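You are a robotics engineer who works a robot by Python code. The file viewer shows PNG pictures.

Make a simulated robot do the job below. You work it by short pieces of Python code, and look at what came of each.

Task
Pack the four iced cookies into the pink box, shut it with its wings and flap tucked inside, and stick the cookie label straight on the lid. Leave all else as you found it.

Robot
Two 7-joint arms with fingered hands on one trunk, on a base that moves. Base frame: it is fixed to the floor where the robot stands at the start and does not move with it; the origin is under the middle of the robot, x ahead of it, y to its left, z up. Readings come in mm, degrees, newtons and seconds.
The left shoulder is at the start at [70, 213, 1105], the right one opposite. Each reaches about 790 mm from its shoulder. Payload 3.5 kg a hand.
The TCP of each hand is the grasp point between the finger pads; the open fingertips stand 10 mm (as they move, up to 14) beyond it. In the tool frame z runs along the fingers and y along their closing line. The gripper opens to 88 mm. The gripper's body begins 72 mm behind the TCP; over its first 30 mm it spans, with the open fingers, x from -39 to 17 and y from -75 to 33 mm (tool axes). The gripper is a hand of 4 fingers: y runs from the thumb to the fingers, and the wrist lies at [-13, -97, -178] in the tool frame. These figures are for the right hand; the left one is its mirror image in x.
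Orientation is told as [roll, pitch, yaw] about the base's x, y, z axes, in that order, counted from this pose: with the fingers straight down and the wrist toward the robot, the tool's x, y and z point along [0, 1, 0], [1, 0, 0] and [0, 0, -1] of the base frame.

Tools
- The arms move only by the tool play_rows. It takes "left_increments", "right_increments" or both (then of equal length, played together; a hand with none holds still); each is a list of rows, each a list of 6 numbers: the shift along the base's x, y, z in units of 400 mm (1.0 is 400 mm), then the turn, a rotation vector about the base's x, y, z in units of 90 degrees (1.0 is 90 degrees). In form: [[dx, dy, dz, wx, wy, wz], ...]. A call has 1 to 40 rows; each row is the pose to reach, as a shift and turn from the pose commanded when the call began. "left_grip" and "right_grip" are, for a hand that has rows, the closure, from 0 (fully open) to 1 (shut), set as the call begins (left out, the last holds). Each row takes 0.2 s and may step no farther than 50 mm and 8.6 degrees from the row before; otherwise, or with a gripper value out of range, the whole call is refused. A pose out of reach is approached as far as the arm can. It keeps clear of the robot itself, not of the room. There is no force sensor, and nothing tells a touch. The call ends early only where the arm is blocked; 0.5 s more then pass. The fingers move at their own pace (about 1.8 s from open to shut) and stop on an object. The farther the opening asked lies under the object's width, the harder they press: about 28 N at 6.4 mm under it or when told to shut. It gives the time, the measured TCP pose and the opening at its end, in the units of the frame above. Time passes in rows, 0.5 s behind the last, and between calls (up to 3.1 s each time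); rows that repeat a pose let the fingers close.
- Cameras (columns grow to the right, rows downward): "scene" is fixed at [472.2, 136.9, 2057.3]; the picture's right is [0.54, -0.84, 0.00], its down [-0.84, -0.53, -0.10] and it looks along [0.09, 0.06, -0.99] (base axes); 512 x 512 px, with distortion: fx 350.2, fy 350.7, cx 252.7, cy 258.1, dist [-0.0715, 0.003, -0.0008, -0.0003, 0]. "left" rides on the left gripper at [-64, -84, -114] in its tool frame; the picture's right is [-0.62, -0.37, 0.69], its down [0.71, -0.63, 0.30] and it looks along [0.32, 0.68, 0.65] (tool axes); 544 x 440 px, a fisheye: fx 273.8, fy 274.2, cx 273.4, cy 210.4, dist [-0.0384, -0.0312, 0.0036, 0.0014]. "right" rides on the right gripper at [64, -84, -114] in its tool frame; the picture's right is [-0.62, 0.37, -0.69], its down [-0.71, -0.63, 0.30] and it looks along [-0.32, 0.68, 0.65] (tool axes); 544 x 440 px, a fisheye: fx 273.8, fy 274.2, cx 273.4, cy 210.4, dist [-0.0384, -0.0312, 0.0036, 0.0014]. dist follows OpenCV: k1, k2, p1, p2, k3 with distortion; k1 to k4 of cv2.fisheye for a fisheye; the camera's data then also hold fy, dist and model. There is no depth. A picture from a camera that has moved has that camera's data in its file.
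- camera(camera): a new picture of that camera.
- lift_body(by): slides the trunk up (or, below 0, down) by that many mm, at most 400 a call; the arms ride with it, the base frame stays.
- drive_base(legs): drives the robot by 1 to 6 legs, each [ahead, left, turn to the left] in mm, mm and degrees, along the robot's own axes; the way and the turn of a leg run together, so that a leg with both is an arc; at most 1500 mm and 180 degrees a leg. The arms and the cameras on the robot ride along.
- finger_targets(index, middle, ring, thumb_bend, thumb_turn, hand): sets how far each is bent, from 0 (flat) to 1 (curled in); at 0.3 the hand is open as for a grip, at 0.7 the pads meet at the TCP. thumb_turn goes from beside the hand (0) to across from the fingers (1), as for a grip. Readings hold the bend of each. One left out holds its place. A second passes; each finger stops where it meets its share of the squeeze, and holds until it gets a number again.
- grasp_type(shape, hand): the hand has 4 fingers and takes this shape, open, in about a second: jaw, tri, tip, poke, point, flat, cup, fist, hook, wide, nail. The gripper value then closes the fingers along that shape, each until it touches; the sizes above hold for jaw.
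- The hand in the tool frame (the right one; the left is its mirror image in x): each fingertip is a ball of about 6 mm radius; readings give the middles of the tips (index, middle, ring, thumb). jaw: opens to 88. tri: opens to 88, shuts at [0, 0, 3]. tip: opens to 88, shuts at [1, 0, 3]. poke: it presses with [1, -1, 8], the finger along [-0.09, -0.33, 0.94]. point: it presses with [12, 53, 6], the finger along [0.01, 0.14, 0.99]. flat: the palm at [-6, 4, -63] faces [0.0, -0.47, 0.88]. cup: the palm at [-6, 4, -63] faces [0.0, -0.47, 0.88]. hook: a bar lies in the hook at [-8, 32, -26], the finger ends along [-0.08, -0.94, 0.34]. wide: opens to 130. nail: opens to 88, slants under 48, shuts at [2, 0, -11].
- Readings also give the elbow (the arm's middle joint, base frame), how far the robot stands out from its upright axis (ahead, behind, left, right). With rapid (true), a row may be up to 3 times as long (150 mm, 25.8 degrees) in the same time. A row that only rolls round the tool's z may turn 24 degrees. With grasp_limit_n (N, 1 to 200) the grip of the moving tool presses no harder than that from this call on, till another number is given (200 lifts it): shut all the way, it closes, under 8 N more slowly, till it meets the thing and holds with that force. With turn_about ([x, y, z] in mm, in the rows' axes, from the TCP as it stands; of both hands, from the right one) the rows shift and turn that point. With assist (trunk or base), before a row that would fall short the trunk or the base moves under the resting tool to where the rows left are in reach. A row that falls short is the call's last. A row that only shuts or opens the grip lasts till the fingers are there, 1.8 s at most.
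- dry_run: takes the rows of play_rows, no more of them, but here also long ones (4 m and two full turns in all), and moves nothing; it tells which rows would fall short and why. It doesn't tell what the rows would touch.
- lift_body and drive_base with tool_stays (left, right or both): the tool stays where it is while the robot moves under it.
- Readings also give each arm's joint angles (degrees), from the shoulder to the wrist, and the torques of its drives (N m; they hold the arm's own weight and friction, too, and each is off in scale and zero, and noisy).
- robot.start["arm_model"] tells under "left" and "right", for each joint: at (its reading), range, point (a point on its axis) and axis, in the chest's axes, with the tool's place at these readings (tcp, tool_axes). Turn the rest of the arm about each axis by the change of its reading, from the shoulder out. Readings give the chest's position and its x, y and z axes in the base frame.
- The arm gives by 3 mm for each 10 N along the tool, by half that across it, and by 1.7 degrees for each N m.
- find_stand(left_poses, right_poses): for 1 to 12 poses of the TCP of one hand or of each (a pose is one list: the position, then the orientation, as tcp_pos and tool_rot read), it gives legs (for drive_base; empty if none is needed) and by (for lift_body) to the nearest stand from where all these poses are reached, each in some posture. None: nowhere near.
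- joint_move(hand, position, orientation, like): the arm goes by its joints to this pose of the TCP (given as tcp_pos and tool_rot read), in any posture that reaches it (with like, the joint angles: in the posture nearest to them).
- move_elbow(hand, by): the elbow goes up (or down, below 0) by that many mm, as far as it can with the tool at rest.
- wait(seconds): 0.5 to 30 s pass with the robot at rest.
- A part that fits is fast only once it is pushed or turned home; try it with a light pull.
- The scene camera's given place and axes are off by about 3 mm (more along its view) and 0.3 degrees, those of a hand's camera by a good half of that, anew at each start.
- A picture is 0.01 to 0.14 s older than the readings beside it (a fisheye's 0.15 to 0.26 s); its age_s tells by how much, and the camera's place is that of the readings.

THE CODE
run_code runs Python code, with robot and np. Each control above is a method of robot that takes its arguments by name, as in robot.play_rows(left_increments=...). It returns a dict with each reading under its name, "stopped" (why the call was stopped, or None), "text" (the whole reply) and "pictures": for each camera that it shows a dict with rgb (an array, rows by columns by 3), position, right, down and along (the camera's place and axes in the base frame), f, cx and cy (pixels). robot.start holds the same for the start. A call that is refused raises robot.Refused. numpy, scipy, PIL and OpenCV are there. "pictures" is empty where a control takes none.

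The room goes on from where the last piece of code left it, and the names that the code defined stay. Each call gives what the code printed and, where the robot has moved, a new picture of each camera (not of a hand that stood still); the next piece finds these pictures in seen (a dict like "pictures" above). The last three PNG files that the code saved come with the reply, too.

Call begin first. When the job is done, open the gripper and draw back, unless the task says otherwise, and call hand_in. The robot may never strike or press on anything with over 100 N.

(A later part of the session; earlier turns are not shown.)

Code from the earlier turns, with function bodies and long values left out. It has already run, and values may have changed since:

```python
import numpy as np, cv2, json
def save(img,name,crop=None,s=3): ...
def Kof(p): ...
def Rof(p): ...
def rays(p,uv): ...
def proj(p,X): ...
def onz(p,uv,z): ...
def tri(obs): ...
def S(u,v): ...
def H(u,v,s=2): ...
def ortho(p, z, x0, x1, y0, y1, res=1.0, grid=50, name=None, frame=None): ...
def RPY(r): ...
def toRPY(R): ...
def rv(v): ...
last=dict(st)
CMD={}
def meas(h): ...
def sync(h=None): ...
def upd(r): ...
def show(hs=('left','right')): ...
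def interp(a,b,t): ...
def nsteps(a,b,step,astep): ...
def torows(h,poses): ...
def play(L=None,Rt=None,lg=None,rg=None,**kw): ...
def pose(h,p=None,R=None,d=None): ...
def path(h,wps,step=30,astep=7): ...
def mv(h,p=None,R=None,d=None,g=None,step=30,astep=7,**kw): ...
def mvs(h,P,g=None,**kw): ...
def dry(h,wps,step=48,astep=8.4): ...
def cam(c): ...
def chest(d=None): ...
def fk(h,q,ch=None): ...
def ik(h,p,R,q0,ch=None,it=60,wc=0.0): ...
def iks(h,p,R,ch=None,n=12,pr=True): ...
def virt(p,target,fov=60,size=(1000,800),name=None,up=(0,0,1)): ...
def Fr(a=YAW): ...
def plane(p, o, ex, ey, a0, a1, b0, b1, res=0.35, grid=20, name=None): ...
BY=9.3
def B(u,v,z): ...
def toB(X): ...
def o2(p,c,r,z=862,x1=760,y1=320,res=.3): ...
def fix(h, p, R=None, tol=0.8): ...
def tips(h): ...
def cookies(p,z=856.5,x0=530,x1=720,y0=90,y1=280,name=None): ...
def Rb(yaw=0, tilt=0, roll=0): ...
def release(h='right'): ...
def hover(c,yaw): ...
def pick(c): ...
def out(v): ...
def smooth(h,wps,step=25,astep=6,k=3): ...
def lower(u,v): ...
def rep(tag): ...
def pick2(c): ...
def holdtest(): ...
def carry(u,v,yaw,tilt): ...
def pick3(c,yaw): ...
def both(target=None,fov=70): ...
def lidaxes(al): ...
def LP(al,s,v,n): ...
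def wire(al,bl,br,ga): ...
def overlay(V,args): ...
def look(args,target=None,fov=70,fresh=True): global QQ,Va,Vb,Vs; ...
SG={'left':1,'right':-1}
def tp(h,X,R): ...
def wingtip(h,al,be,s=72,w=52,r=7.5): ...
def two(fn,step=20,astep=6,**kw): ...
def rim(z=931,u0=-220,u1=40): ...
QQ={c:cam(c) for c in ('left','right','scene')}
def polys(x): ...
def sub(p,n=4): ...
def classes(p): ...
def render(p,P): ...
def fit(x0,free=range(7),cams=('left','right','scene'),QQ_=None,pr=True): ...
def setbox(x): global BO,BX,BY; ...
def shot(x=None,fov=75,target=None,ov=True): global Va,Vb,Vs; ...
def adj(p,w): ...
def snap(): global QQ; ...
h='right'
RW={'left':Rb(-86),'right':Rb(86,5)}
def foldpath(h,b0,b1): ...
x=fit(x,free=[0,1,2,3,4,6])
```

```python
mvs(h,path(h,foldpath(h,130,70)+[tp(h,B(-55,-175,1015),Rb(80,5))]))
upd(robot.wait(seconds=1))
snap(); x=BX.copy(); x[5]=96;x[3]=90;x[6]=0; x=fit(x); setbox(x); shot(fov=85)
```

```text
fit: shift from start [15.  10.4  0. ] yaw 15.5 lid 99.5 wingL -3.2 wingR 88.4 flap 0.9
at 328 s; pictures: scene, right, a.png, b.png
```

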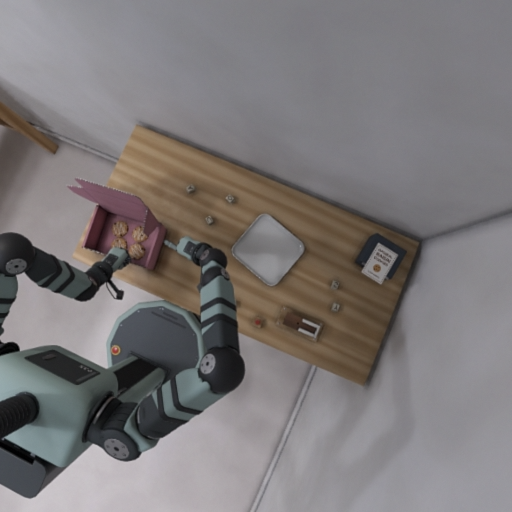

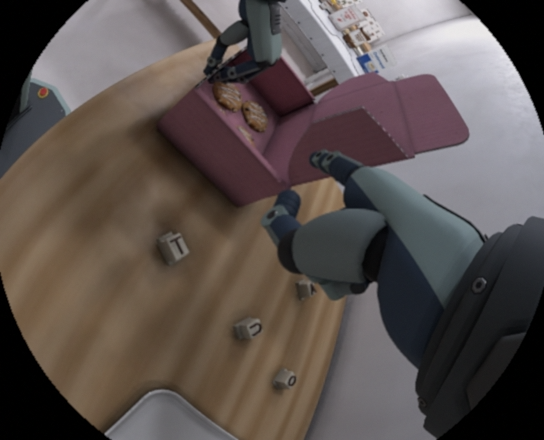

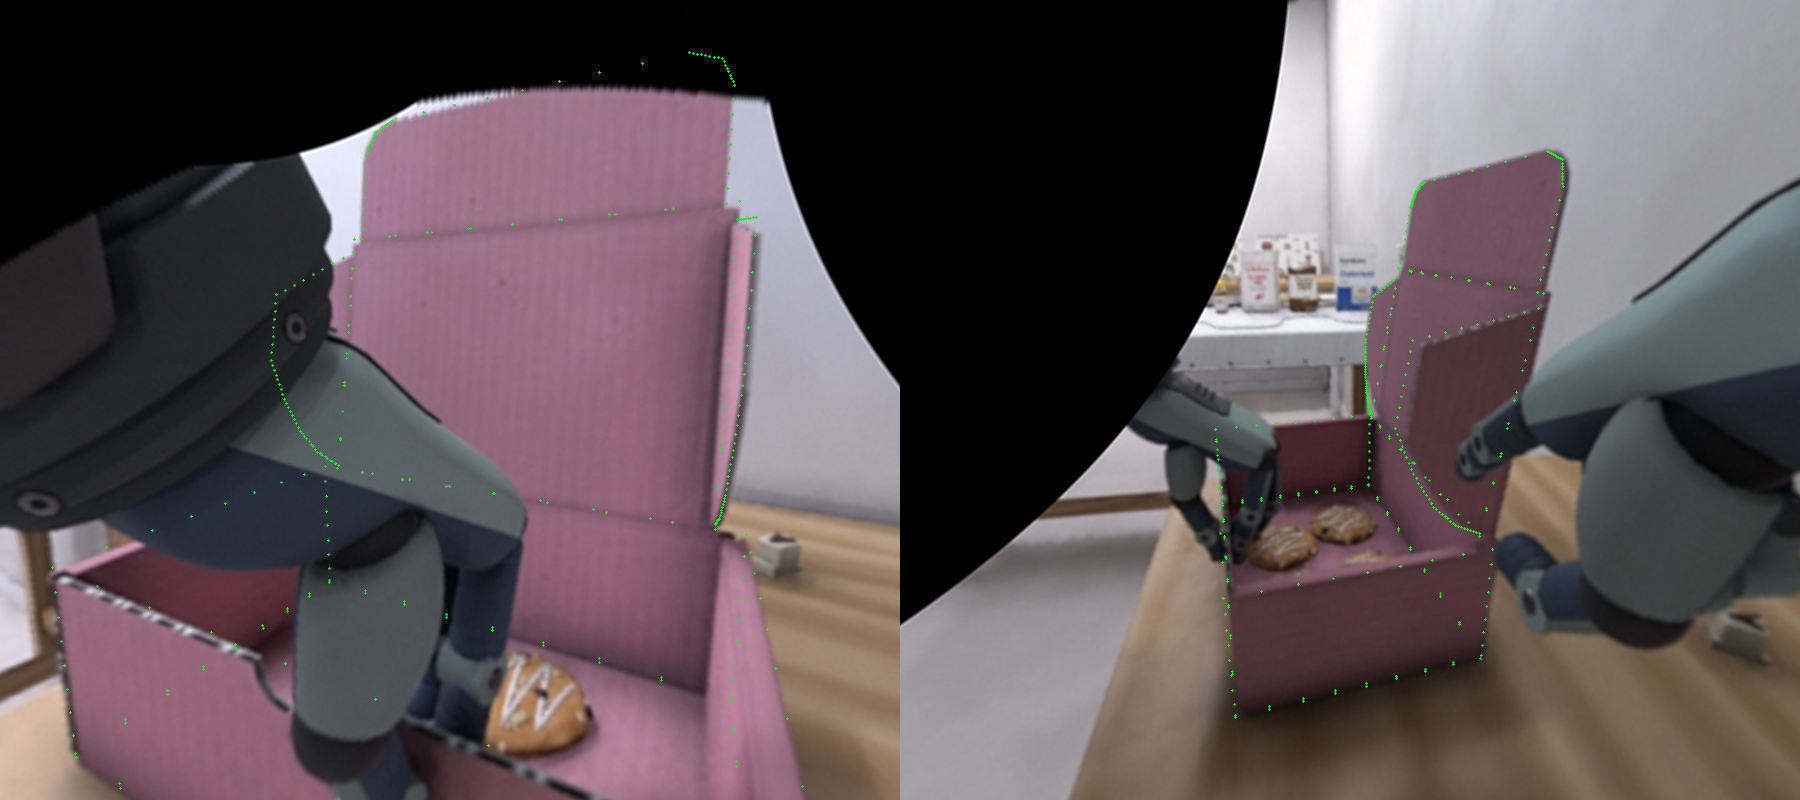

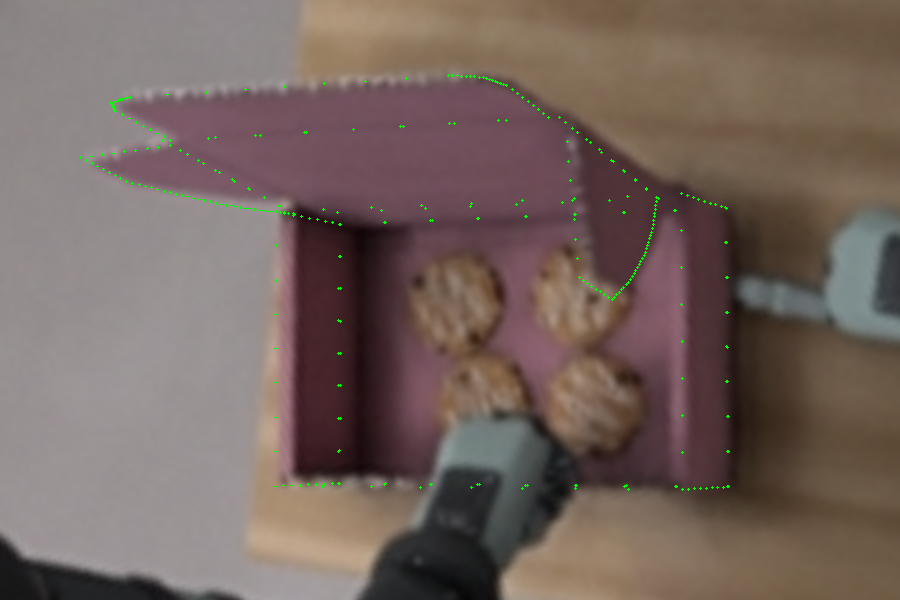

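```python
def foldpath2(h,b0,b1,al0,al1,s=56,w=48):
    out=[]
    for b in np.arange(b0,b1+(0.1 if b1>b0 else -0.1),5 if b1>b0 else -5):
        al=np.interp(b,[100,150],[al0,al1]); yw=np.interp(b,[50,150],[86,58])
        out.append(tp(h,wingtip(h,al,b,s=s,w=w),Rb(-SG[h]*yw,5)))
    return out
mvs(h,path(h,foldpath2(h,70,150,99.5,104))); upd(robot.wait(seconds=1))
print(last['right_joint torques'],last['right_fingertips'][0])
snap(); x=BX.copy(); x[5]=143;x[3]=106; x=fit(x,free=[0,1,2,3,4,6]); setbox(x); shot(fov=85)
```

```text
[10.1, -0.56, 4.13, -2.05, -1.22, 0.56, 0.12] [4.9, 79.0, -20.7]
fit: shift from start [16.2 12.3  0. ] yaw 16.6 lid 106.0 wingL -2.0 wingR 143.0 flap 0.0
at 333 s; pictures: scene, right, a.png, b.png
```

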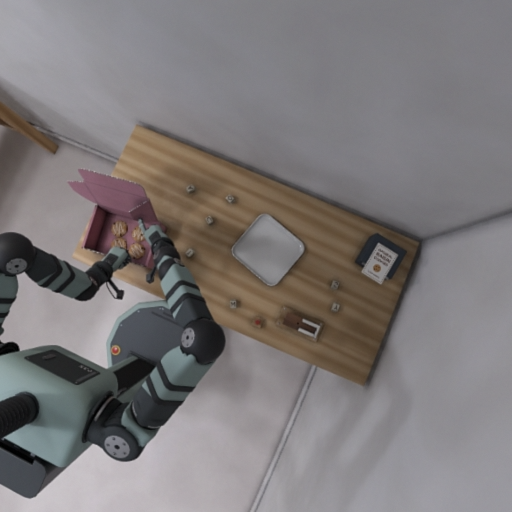

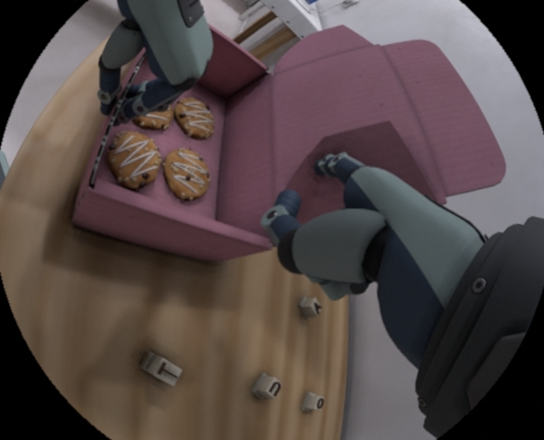

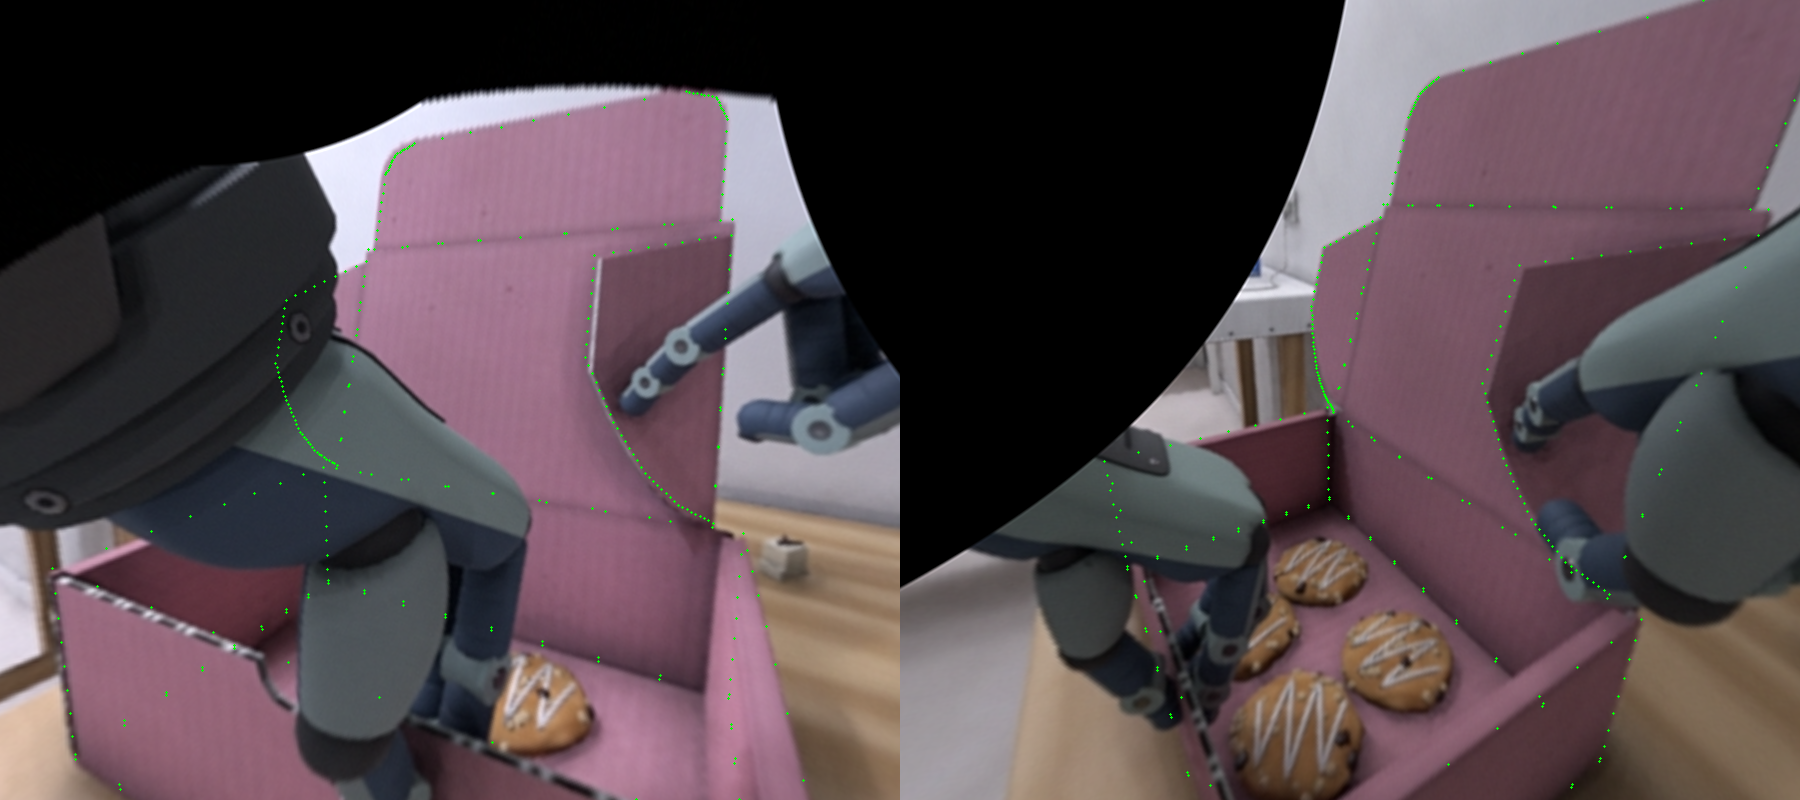

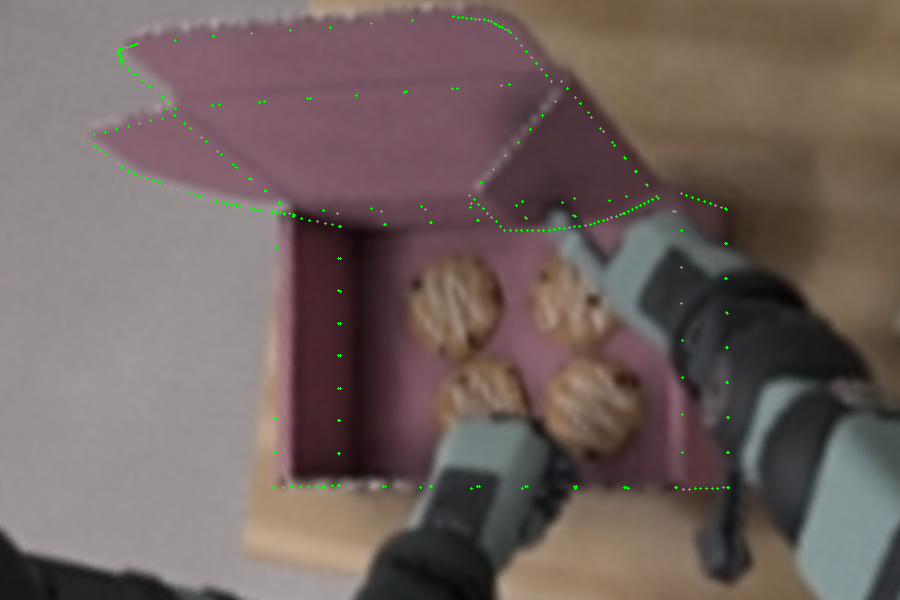

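```python
mvs(h,path(h,[tp(h,wingtip(h,106.5,b,s=56,w=48),Rb(58,5)) for b in (152,155,158)])); upd(robot.wait(seconds=1))
print(last['right_joint torques'],last['right_fingertips'][0])
mvs(h,path(h,foldpath2(h,145,75,103,106)+[tp(h,B(-55,-175,1015),Rb(80,5))]))
upd(robot.wait(seconds=1))
snap(); x=BX.copy(); x[5]=96;x[3]=104;x[6]=0; x=fit(x); setbox(x); shot(fov=85)
```

```text
[10.28, -0.14, 4.03, -1.45, -1.3, 0.6, 0.11] [11.3, 72.8, -14.2]
fit: shift from start [11.9 23.1  0. ] yaw 21.1 lid 102.2 wingL -2.0 wingR 94.8 flap 5.4
at 340 s; pictures: scene, right, a.png, b.png
```

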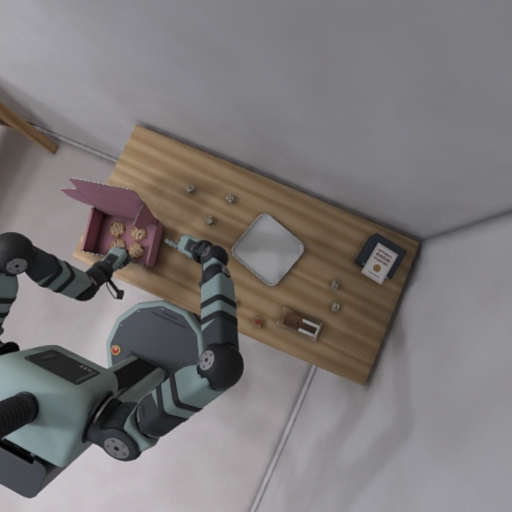

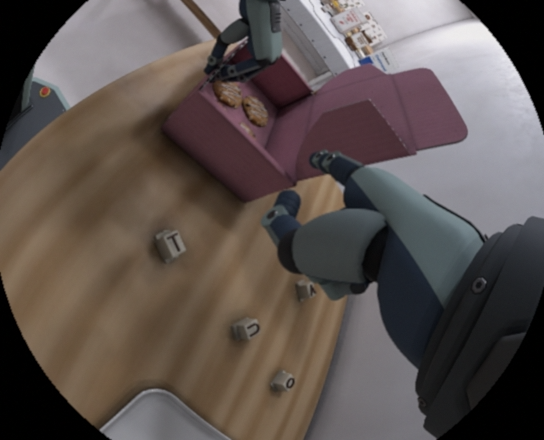

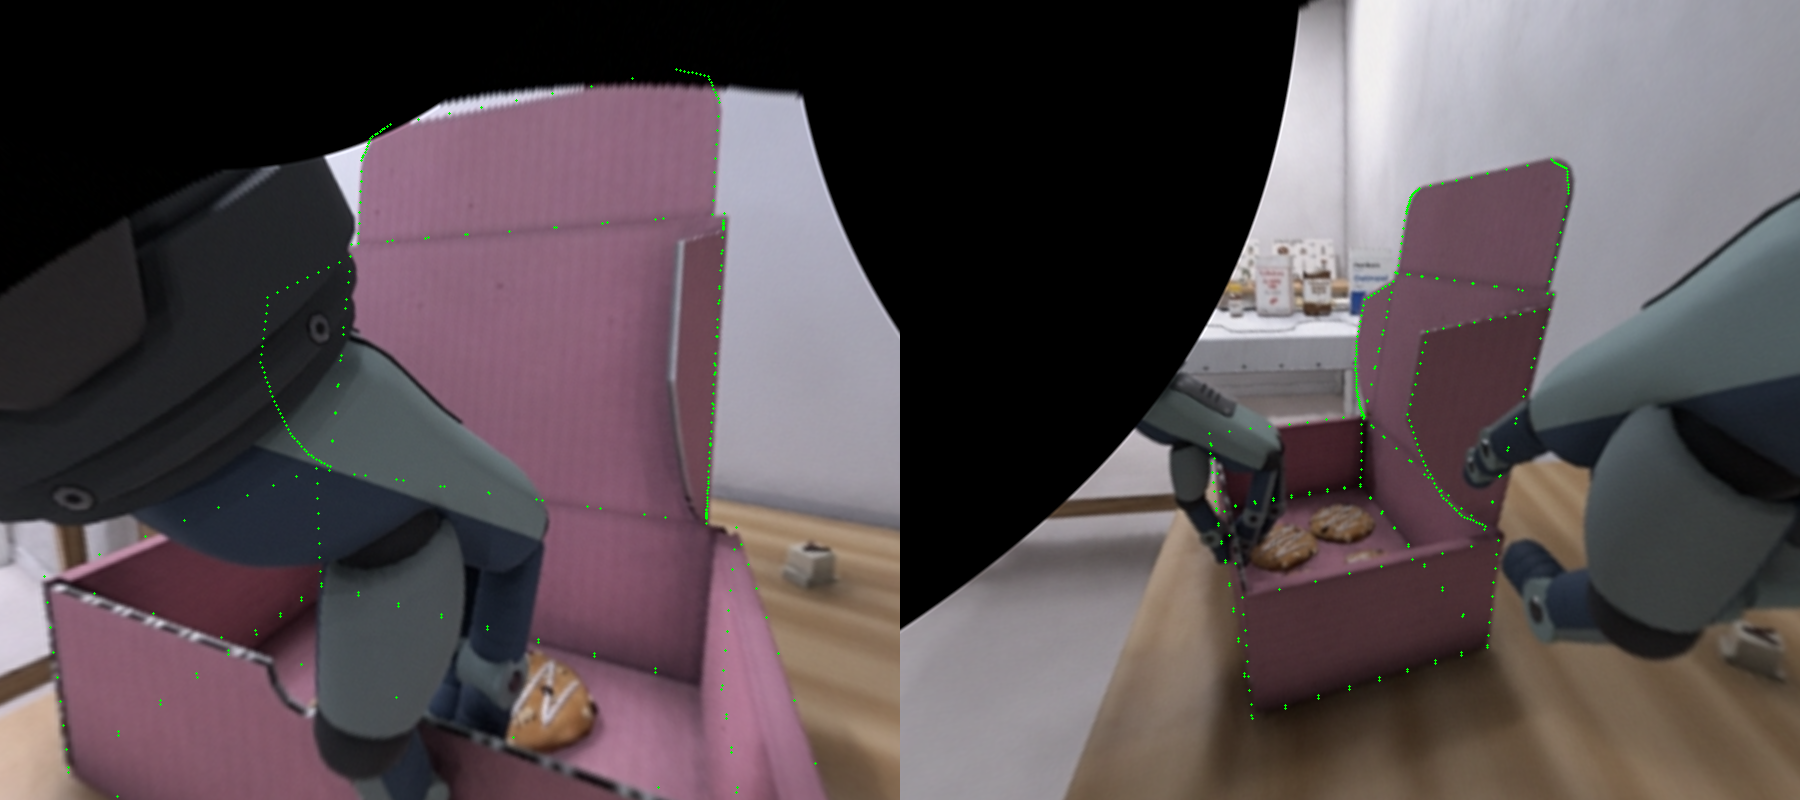

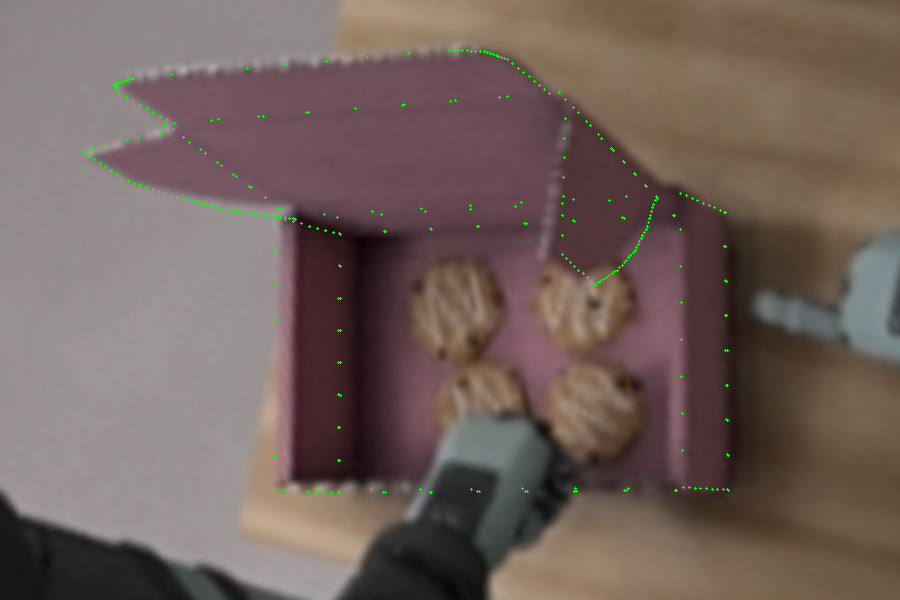

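```python
x=BX.copy(); x[5]=105; x=fit(x,free=[0,1,2,3,4,6]); setbox(x)
def FP(al,ga,f,v,off=0):
    g=np.radians(ga); return LP(al,144+f*np.cos(g)+off*np.sin(g),v,f*np.sin(g)-off*np.cos(g))
FD=np.array([0,0.88,0.47]); FD/=np.linalg.norm(FD)
def edgepose(h,al,ga,v,R,lift=0,ahead=18):
    E=FP(al,ga,71,v); d=R@FD; ev=Fr(BY)[:,1]
    n=np.cross(d,ev); n/=np.linalg.norm(n); n*=np.sign(n[2])
    T=E+n*(7+lift)+d*ahead
    nf=FP(al,ga,71,v,1)-E; cl=(T-E)@nf
    if cl<7.5+lift and ga>30: T=T+nf*(7.5+lift-cl)
    return tp(h,T,R)
h='right'; RF=Rb(45); vf=-55
al0,ga0=BX[3],BX[6]
W=[pose(h,d=[0,0,0]),tp(h,B(-50,-200,1180),RF),edgepose(h,al0,ga0,vf,RF,lift=25)]
r=dry(h,W[1:]+[edgepose(h,104,100,vf,RF)])
if 'every row' in r['text']:
    mvs(h,path(h,W[1:])); mvs(h,path(h,[edgepose(h,al0,ga0,vf,RF,lift=4)],8)); show([h])
    snap(); shot(fov=70,target=B(20,-40,1110))
```

```text
fit: shift from start [11.9 23.1  0. ] yaw 21.1 lid 102.2 wingL -2.0 wingR 105.0 flap 5.4
every row is in reach
right fingertips at the last pose, as now bent (base frame): [[458.0, 596.0, 1083.0], [438.0, 510.0, 1111.0], [449.0, 503.0, 1116.0], [430.0, 548.0, 1085.0]]
right [ 504.8  546.4 1122.5] [-0.3  0.  66.4] w 40.4 err [1.6 2.6 0.4] elbow [302.8, 239.2, 1404.7] q [124.8, 6.7, 49.9, 78.5, 21.8, -24.8, -55.4]
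at 344 s; pictures: scene, right, a.png, b.png
```

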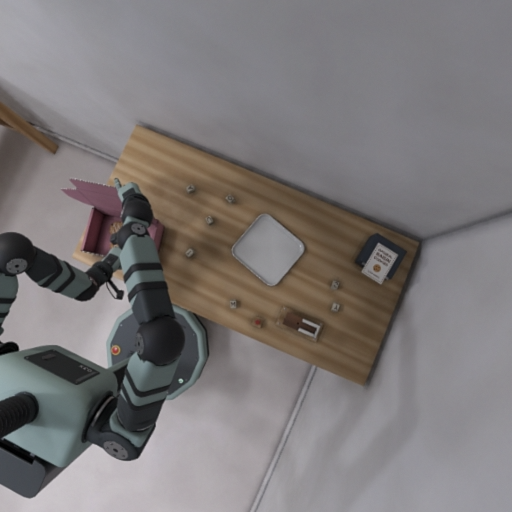

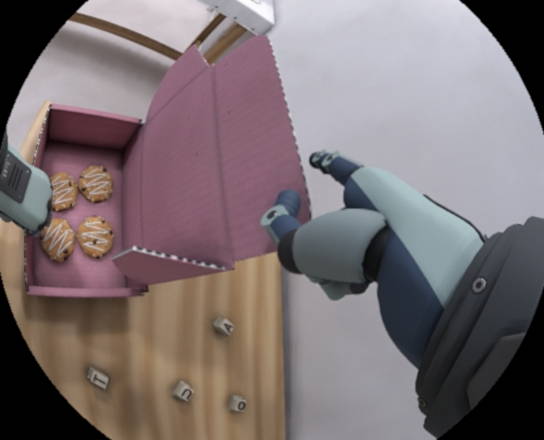

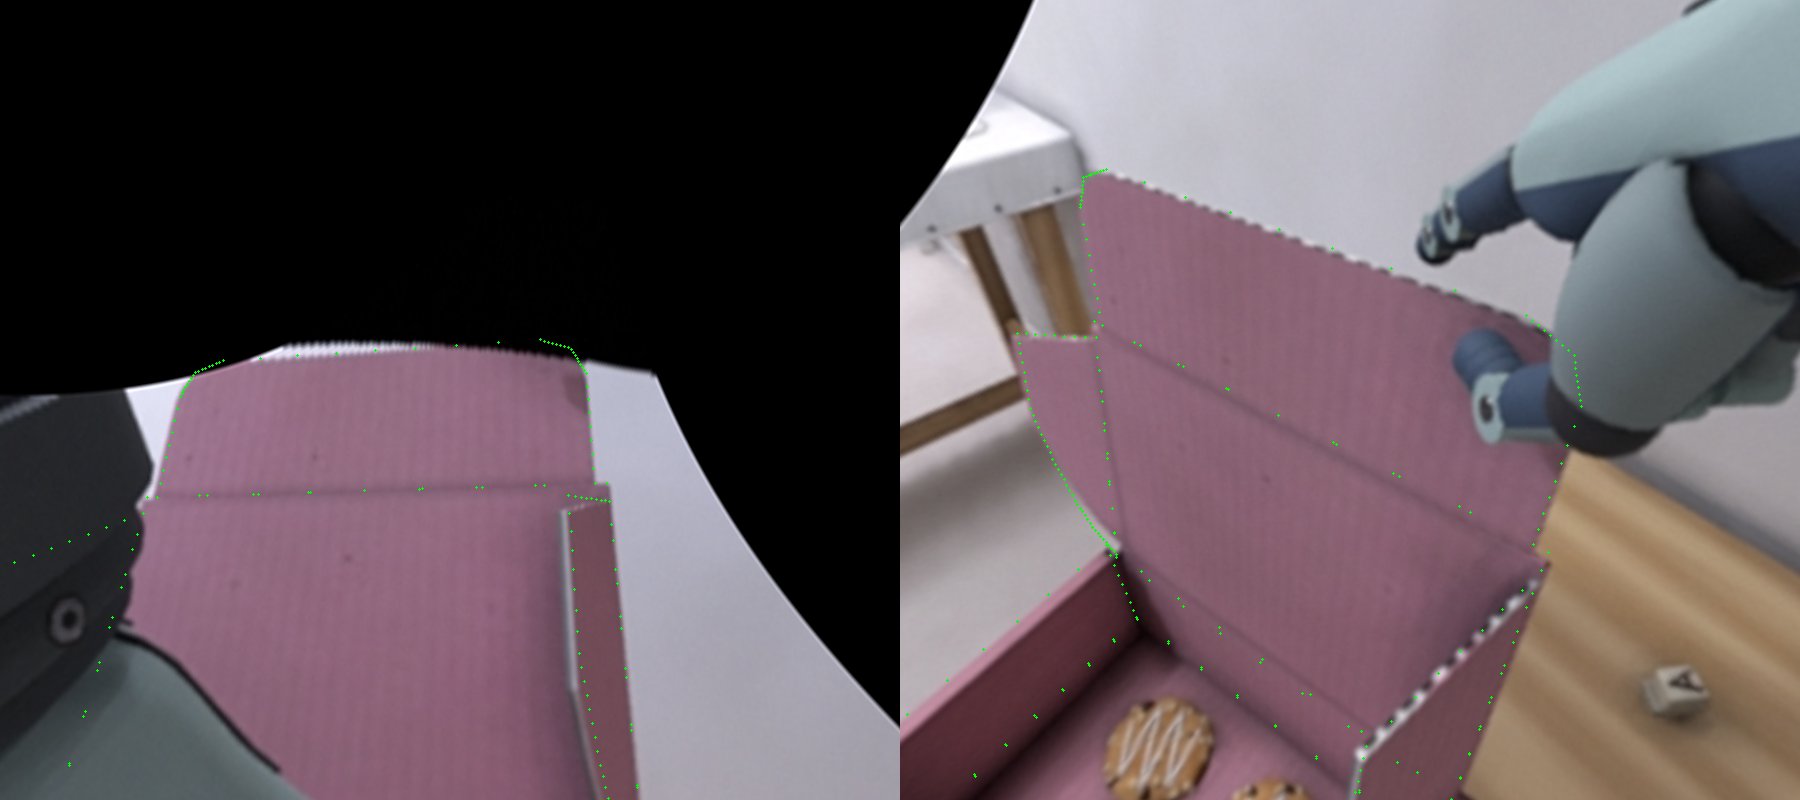

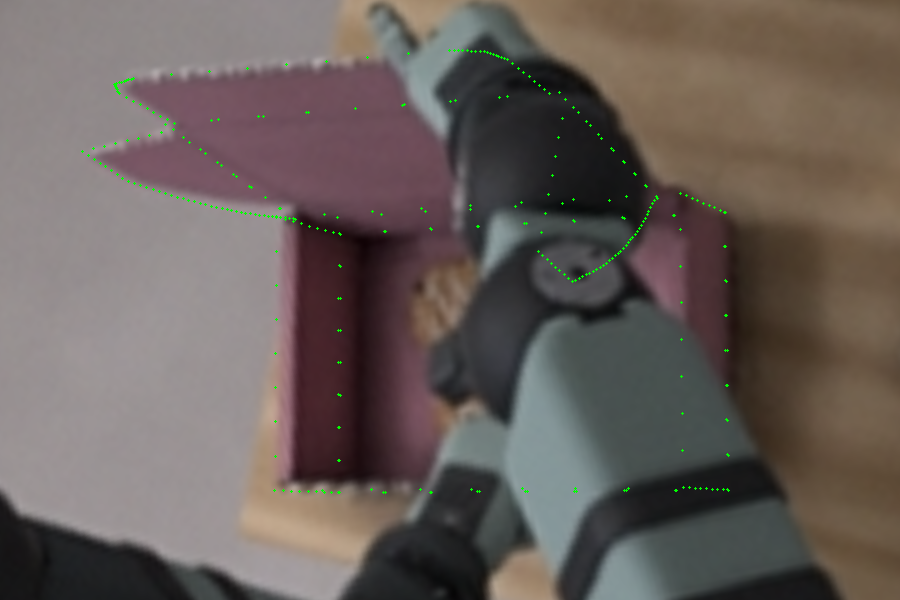

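```python
seq=[(102,5),(99,7),(96,12),(95,20),(95,28),(96,35)]
mvs(h,path(h,[edgepose(h,a,g,vf,RF,lift=-1.5) for a,g in seq],4)); print(last['right_fingertips'][0],last['right_joint torques'])
snap(); x=BX.copy(); x[3]=94; x[6]=28; x=fit(x,free=[0,1,2,3,4,6]); setbox(x); shot(fov=80,target=B(0,-30,1080))
```

```text
[14.5, 79.3, -18.6] [8.32, 0.14, 3.49, -2.51, -0.78, -0.02, 0.03]
fit: shift from start [10.9 22.8  0. ] yaw 20.7 lid 92.2 wingL 3.6 wingR 105.0 flap 24.4
at 349 s; pictures: scene, right, a.png, b.png
```

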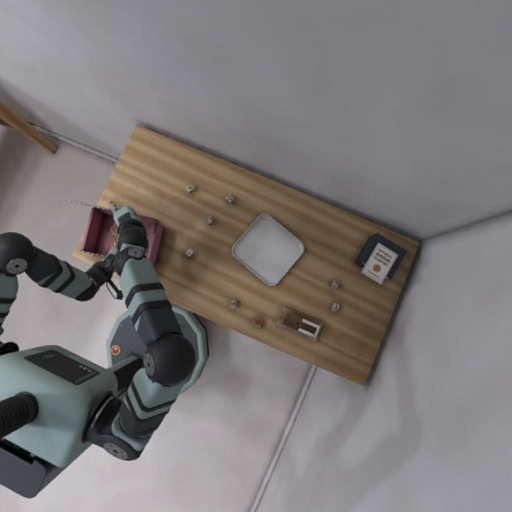

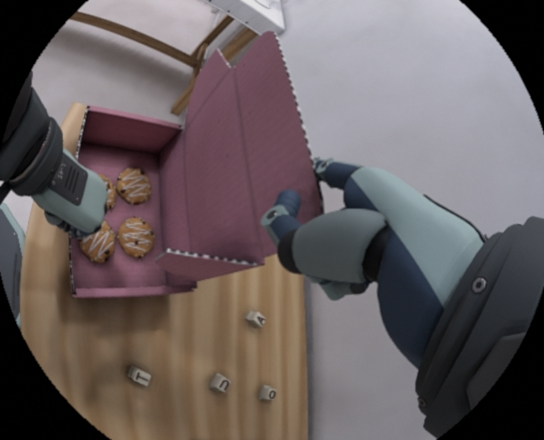

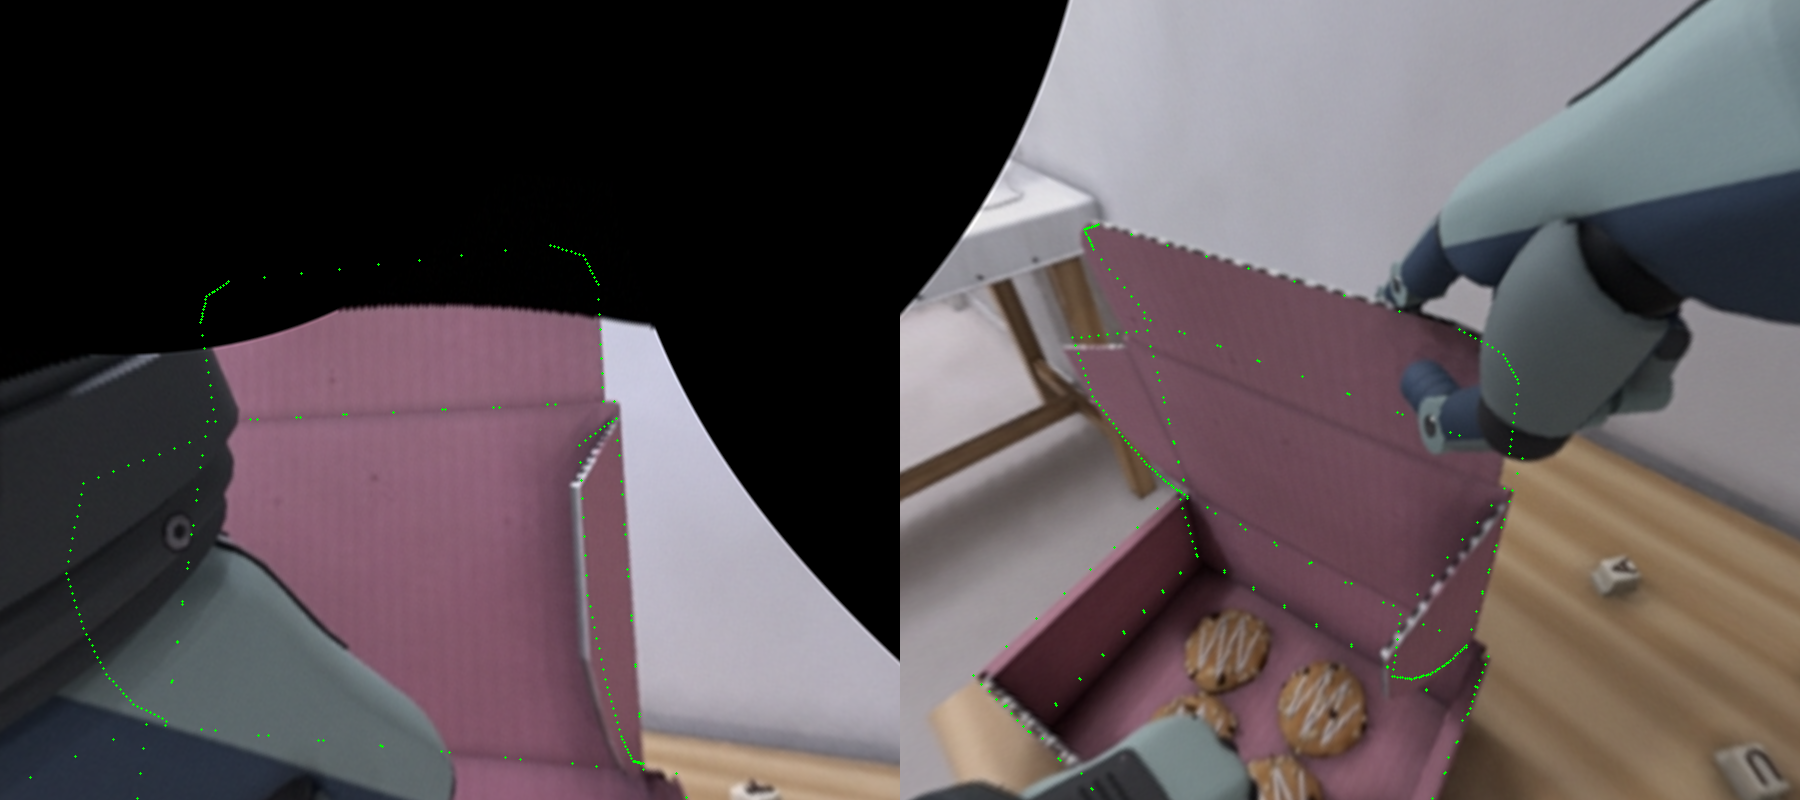

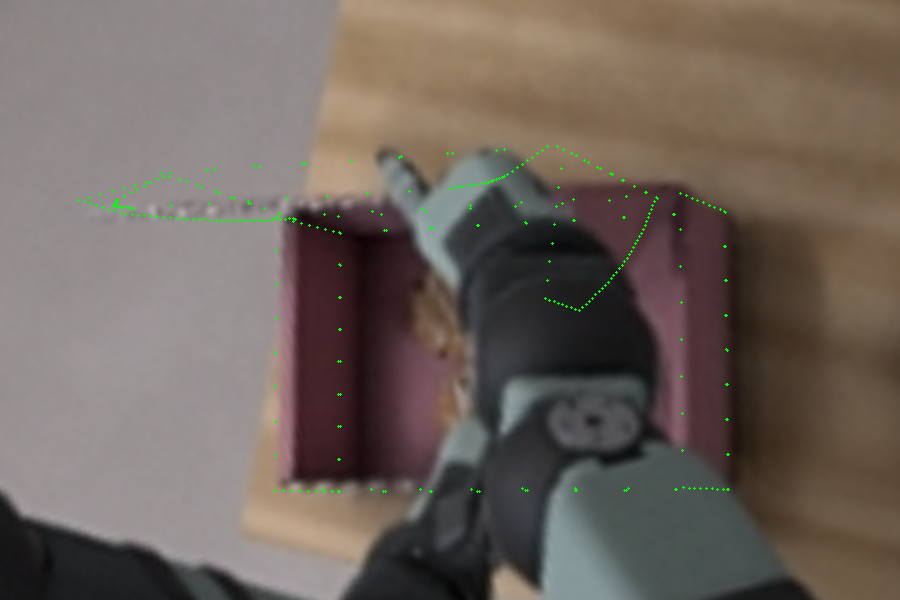

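```python
def fit2(x0,als,gas,free=[0,1,2,3,4,6],cams=('left','right','scene')):
    W={}
    for c in cams:
        pk,bg=classes(QQ[c]); W[c]=cv2.GaussianBlur(bg-pk,(0,0),1.0)*(3 if c=='scene' else 1)
    best=None
    for a in als:
        for g in gas:
            x=np.array(x0,float); x[3]=a;x[6]=g; P=polys(x)
            c_=sum(float((render(QQ[c],P)*W[c]).sum()) for c in cams)
            if best is None or c_<best[0]: best=(c_,x)
    return fit(best[1],free=free,cams=cams)
BX[4]=0
x=fit2(BX,range(78,100,2),range(-10,40,4),free=[0,1,2,3,6])
seq=[(96,42),(97,50),(98,56)]
mvs(h,path(h,[edgepose(h,a,g,vf,RF,lift=-1.5) for a,g in seq],4)); print(last['right_fingertips'][0],last['right_joint torques'])
snap(); x=fit2(BX,range(70,106,2),range(-30,70,4),free=[0,1,2,3,6]); setbox(x); shot(fov=80,target=B(0,-30,1080))
```

```text
fit: shift from start [12.2 22.5  0. ] yaw 20.4 lid 83.5 wingL 0.0 wingR 105.0 flap 2.9
[1.4, 82.4, -21.6] [7.8, 0.09, 3.32, -2.29, -0.68, -0.09, -0.02]
fit: shift from start [12.4 23.4  0. ] yaw 20.7 lid 82.0 wingL 0.0 wingR 105.0 flap 14.0
at 351 s; pictures: scene, right, a.png, b.png
```

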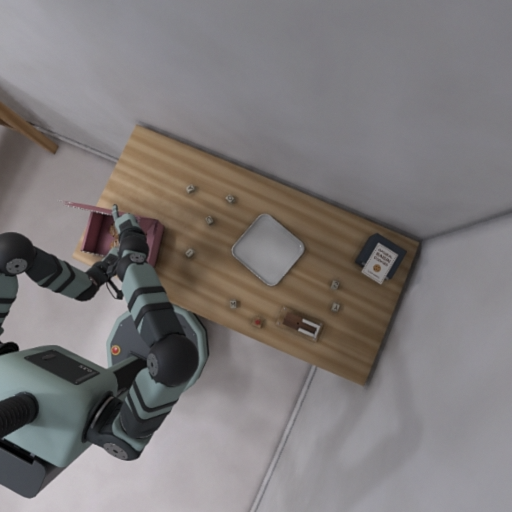

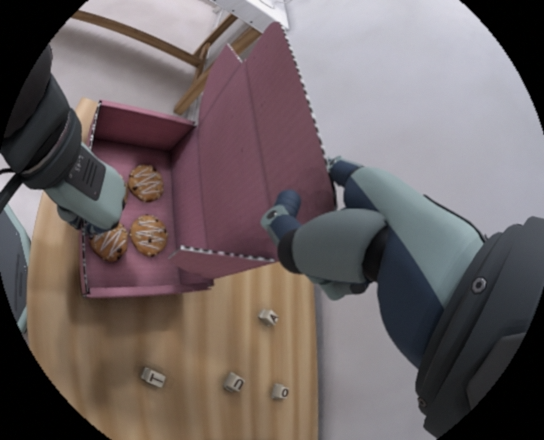

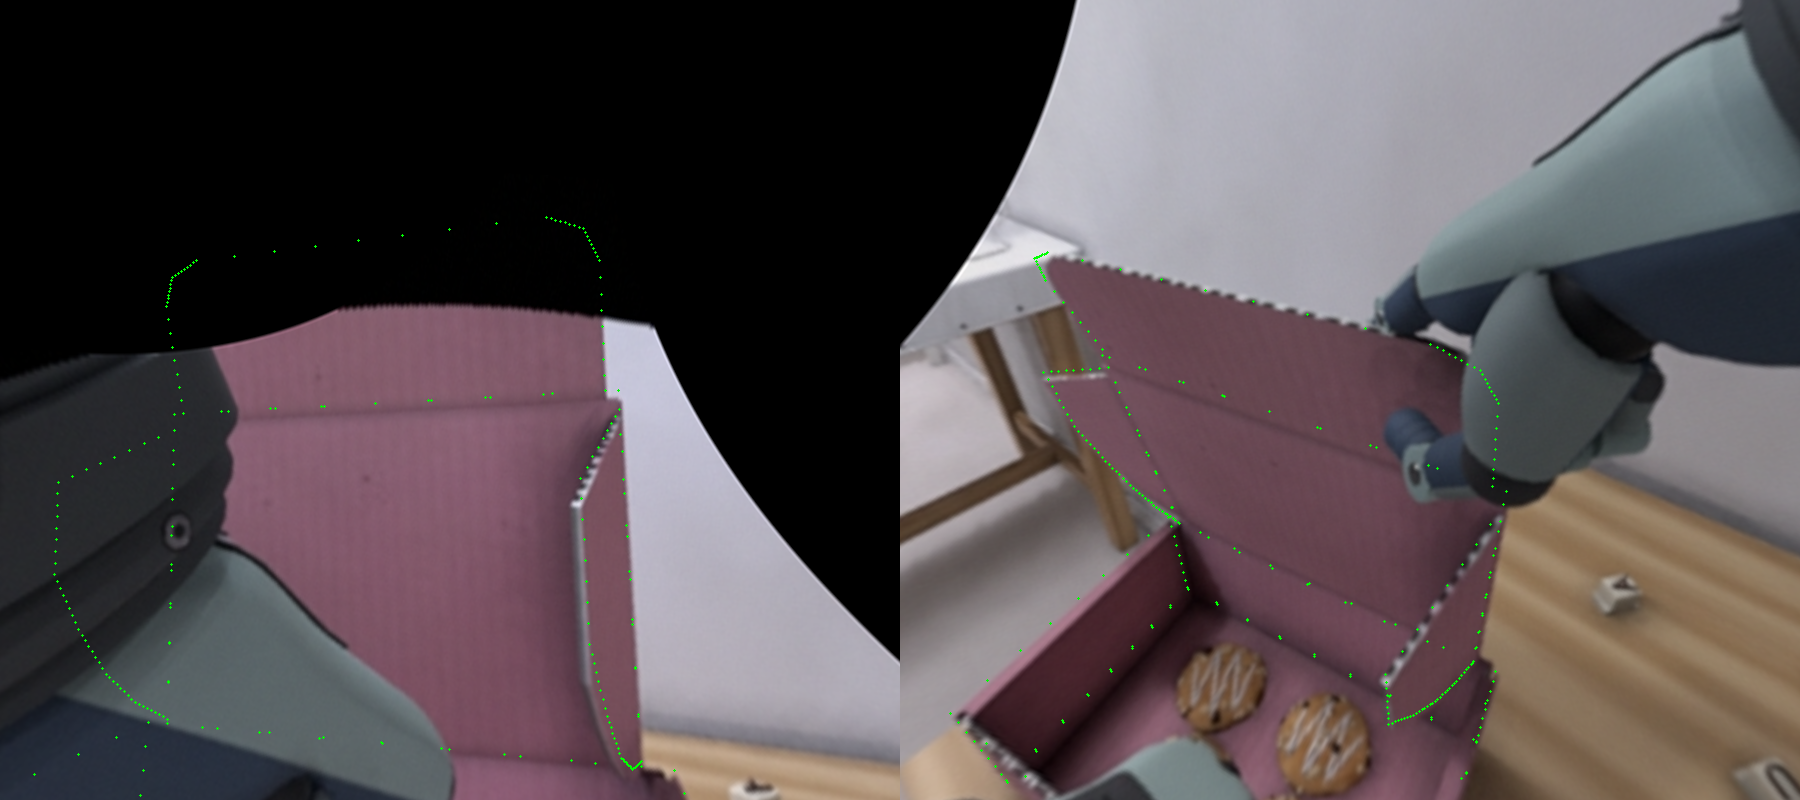

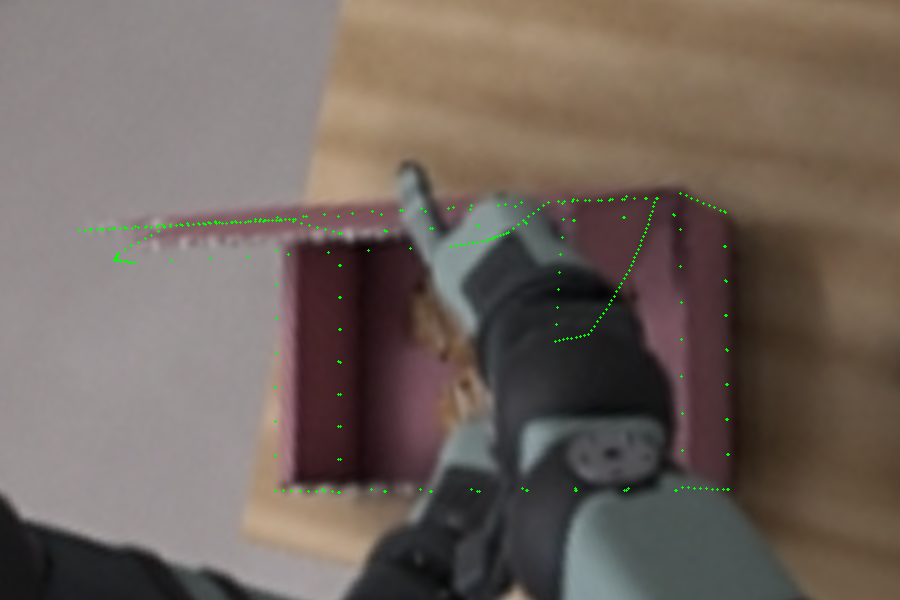

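```python
mv(h,d=Fr(BY)@[3,0,-16],step=3); print(last['right_fingertips'][0],last['right_joint torques'],toB(tips(h)[0])); show([h])
snap(); x=fit2(BX,range(70,106,2),range(-30,90,4),free=[0,1,2,3,6]); setbox(x); shot(fov=80,target=B(0,-30,1080))
```

```text
[15.8, 87.3, -31.1] [4.95, -2.73, 2.84, -0.04, -0.84, -0.57, -0.22] [ -12.6  -38.4 1119.7]
right [ 438.9  517.3 1086.3] [ 0.  -1.5 65.6] w 47.7 err [ 4.  -0.3  5.7] elbow [295.4, 194.5, 1408.1] q [127.4, 15.4, 50.6, 102.1, 21.2, -8.3, -52.0]
fit: shift from start [12.1 21.8  0. ] yaw 20.3 lid 84.0 wingL 0.0 wingR 105.0 flap 22.0
at 353 s; pictures: scene, right, a.png, b.png
```

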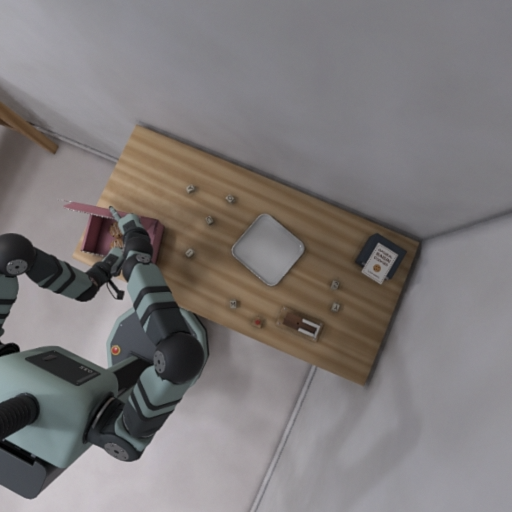

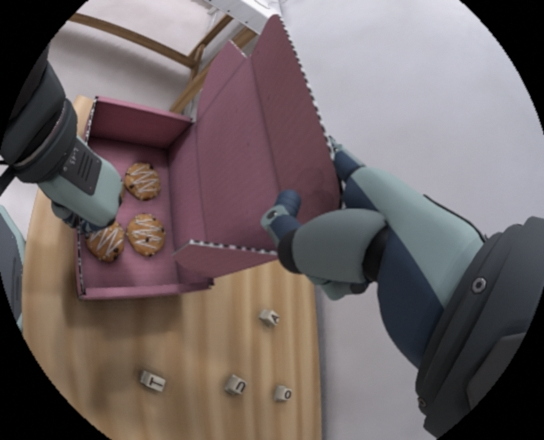

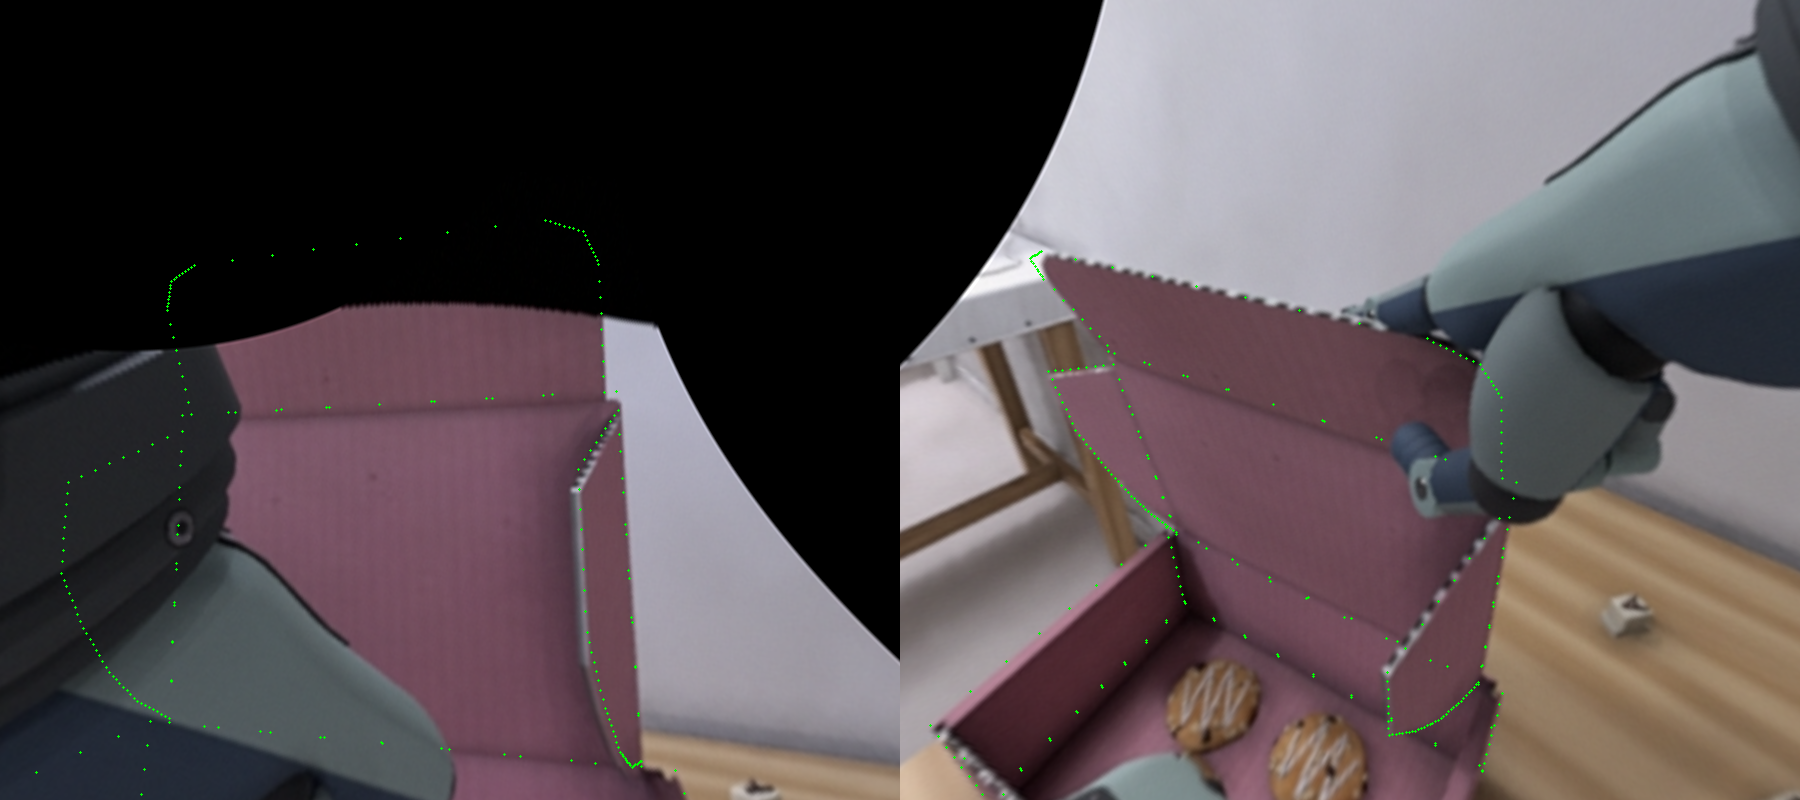

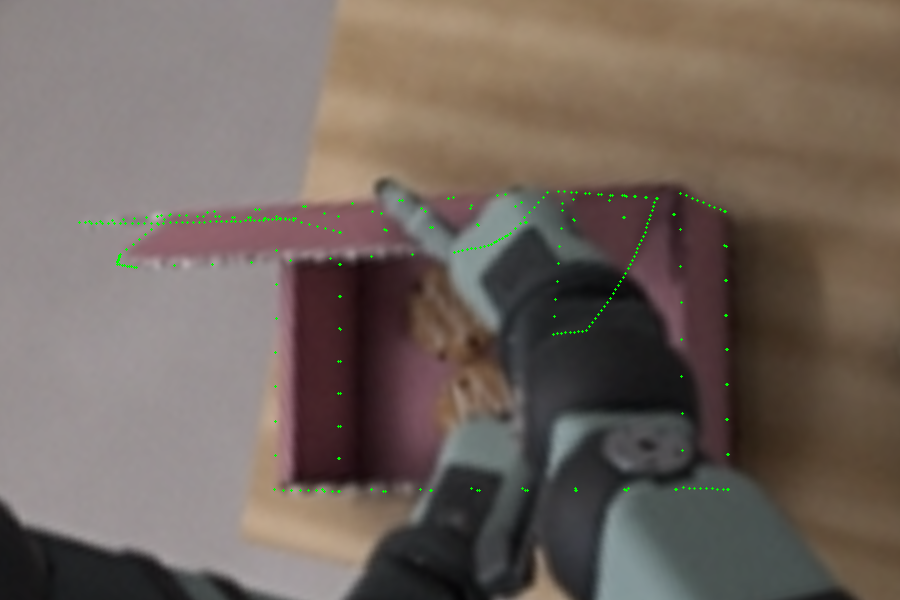

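```python
for du,dz in ((-2,-9),(-1,-12)):
    mv(h,d=Fr(BY)@[du,0,dz],step=3); print(last['right_fingertips'][0],last['right_joint torques'],toB(tips(h)[0]),meas(h)[0]-CMD[h][0])
    snap(); x=fit2(BX,range(70,110,2),range(10,110,4),free=[0,1,2,3,6]); setbox(x)
shot(fov=80,target=B(0,-30,1060))
```

```text
[19.3, 82.2, -24.1] [7.02, -1.62, 4.28, -0.62, -1.67, -0.42, -0.02] [ -22.1  -37.4 1099.5] [ 1.7 -1.1  3.1]
fit: shift from start [11.3 28.6  0. ] yaw 22.5 lid 75.1 wingL 0.0 wingR 105.0 flap 10.0
[12.0, 80.8, -19.8] [7.33, -1.2, 3.78, -1.14, -1.15, -0.22, -0.03] [ -19.5  -48.5 1082.6] [3.  0.5 2.9]
fit: shift from start [10.8 28.7  0. ] yaw 22.5 lid 74.0 wingL 0.0 wingR 105.0 flap 14.0
at 355 s; pictures: scene, right, a.png, b.png
```

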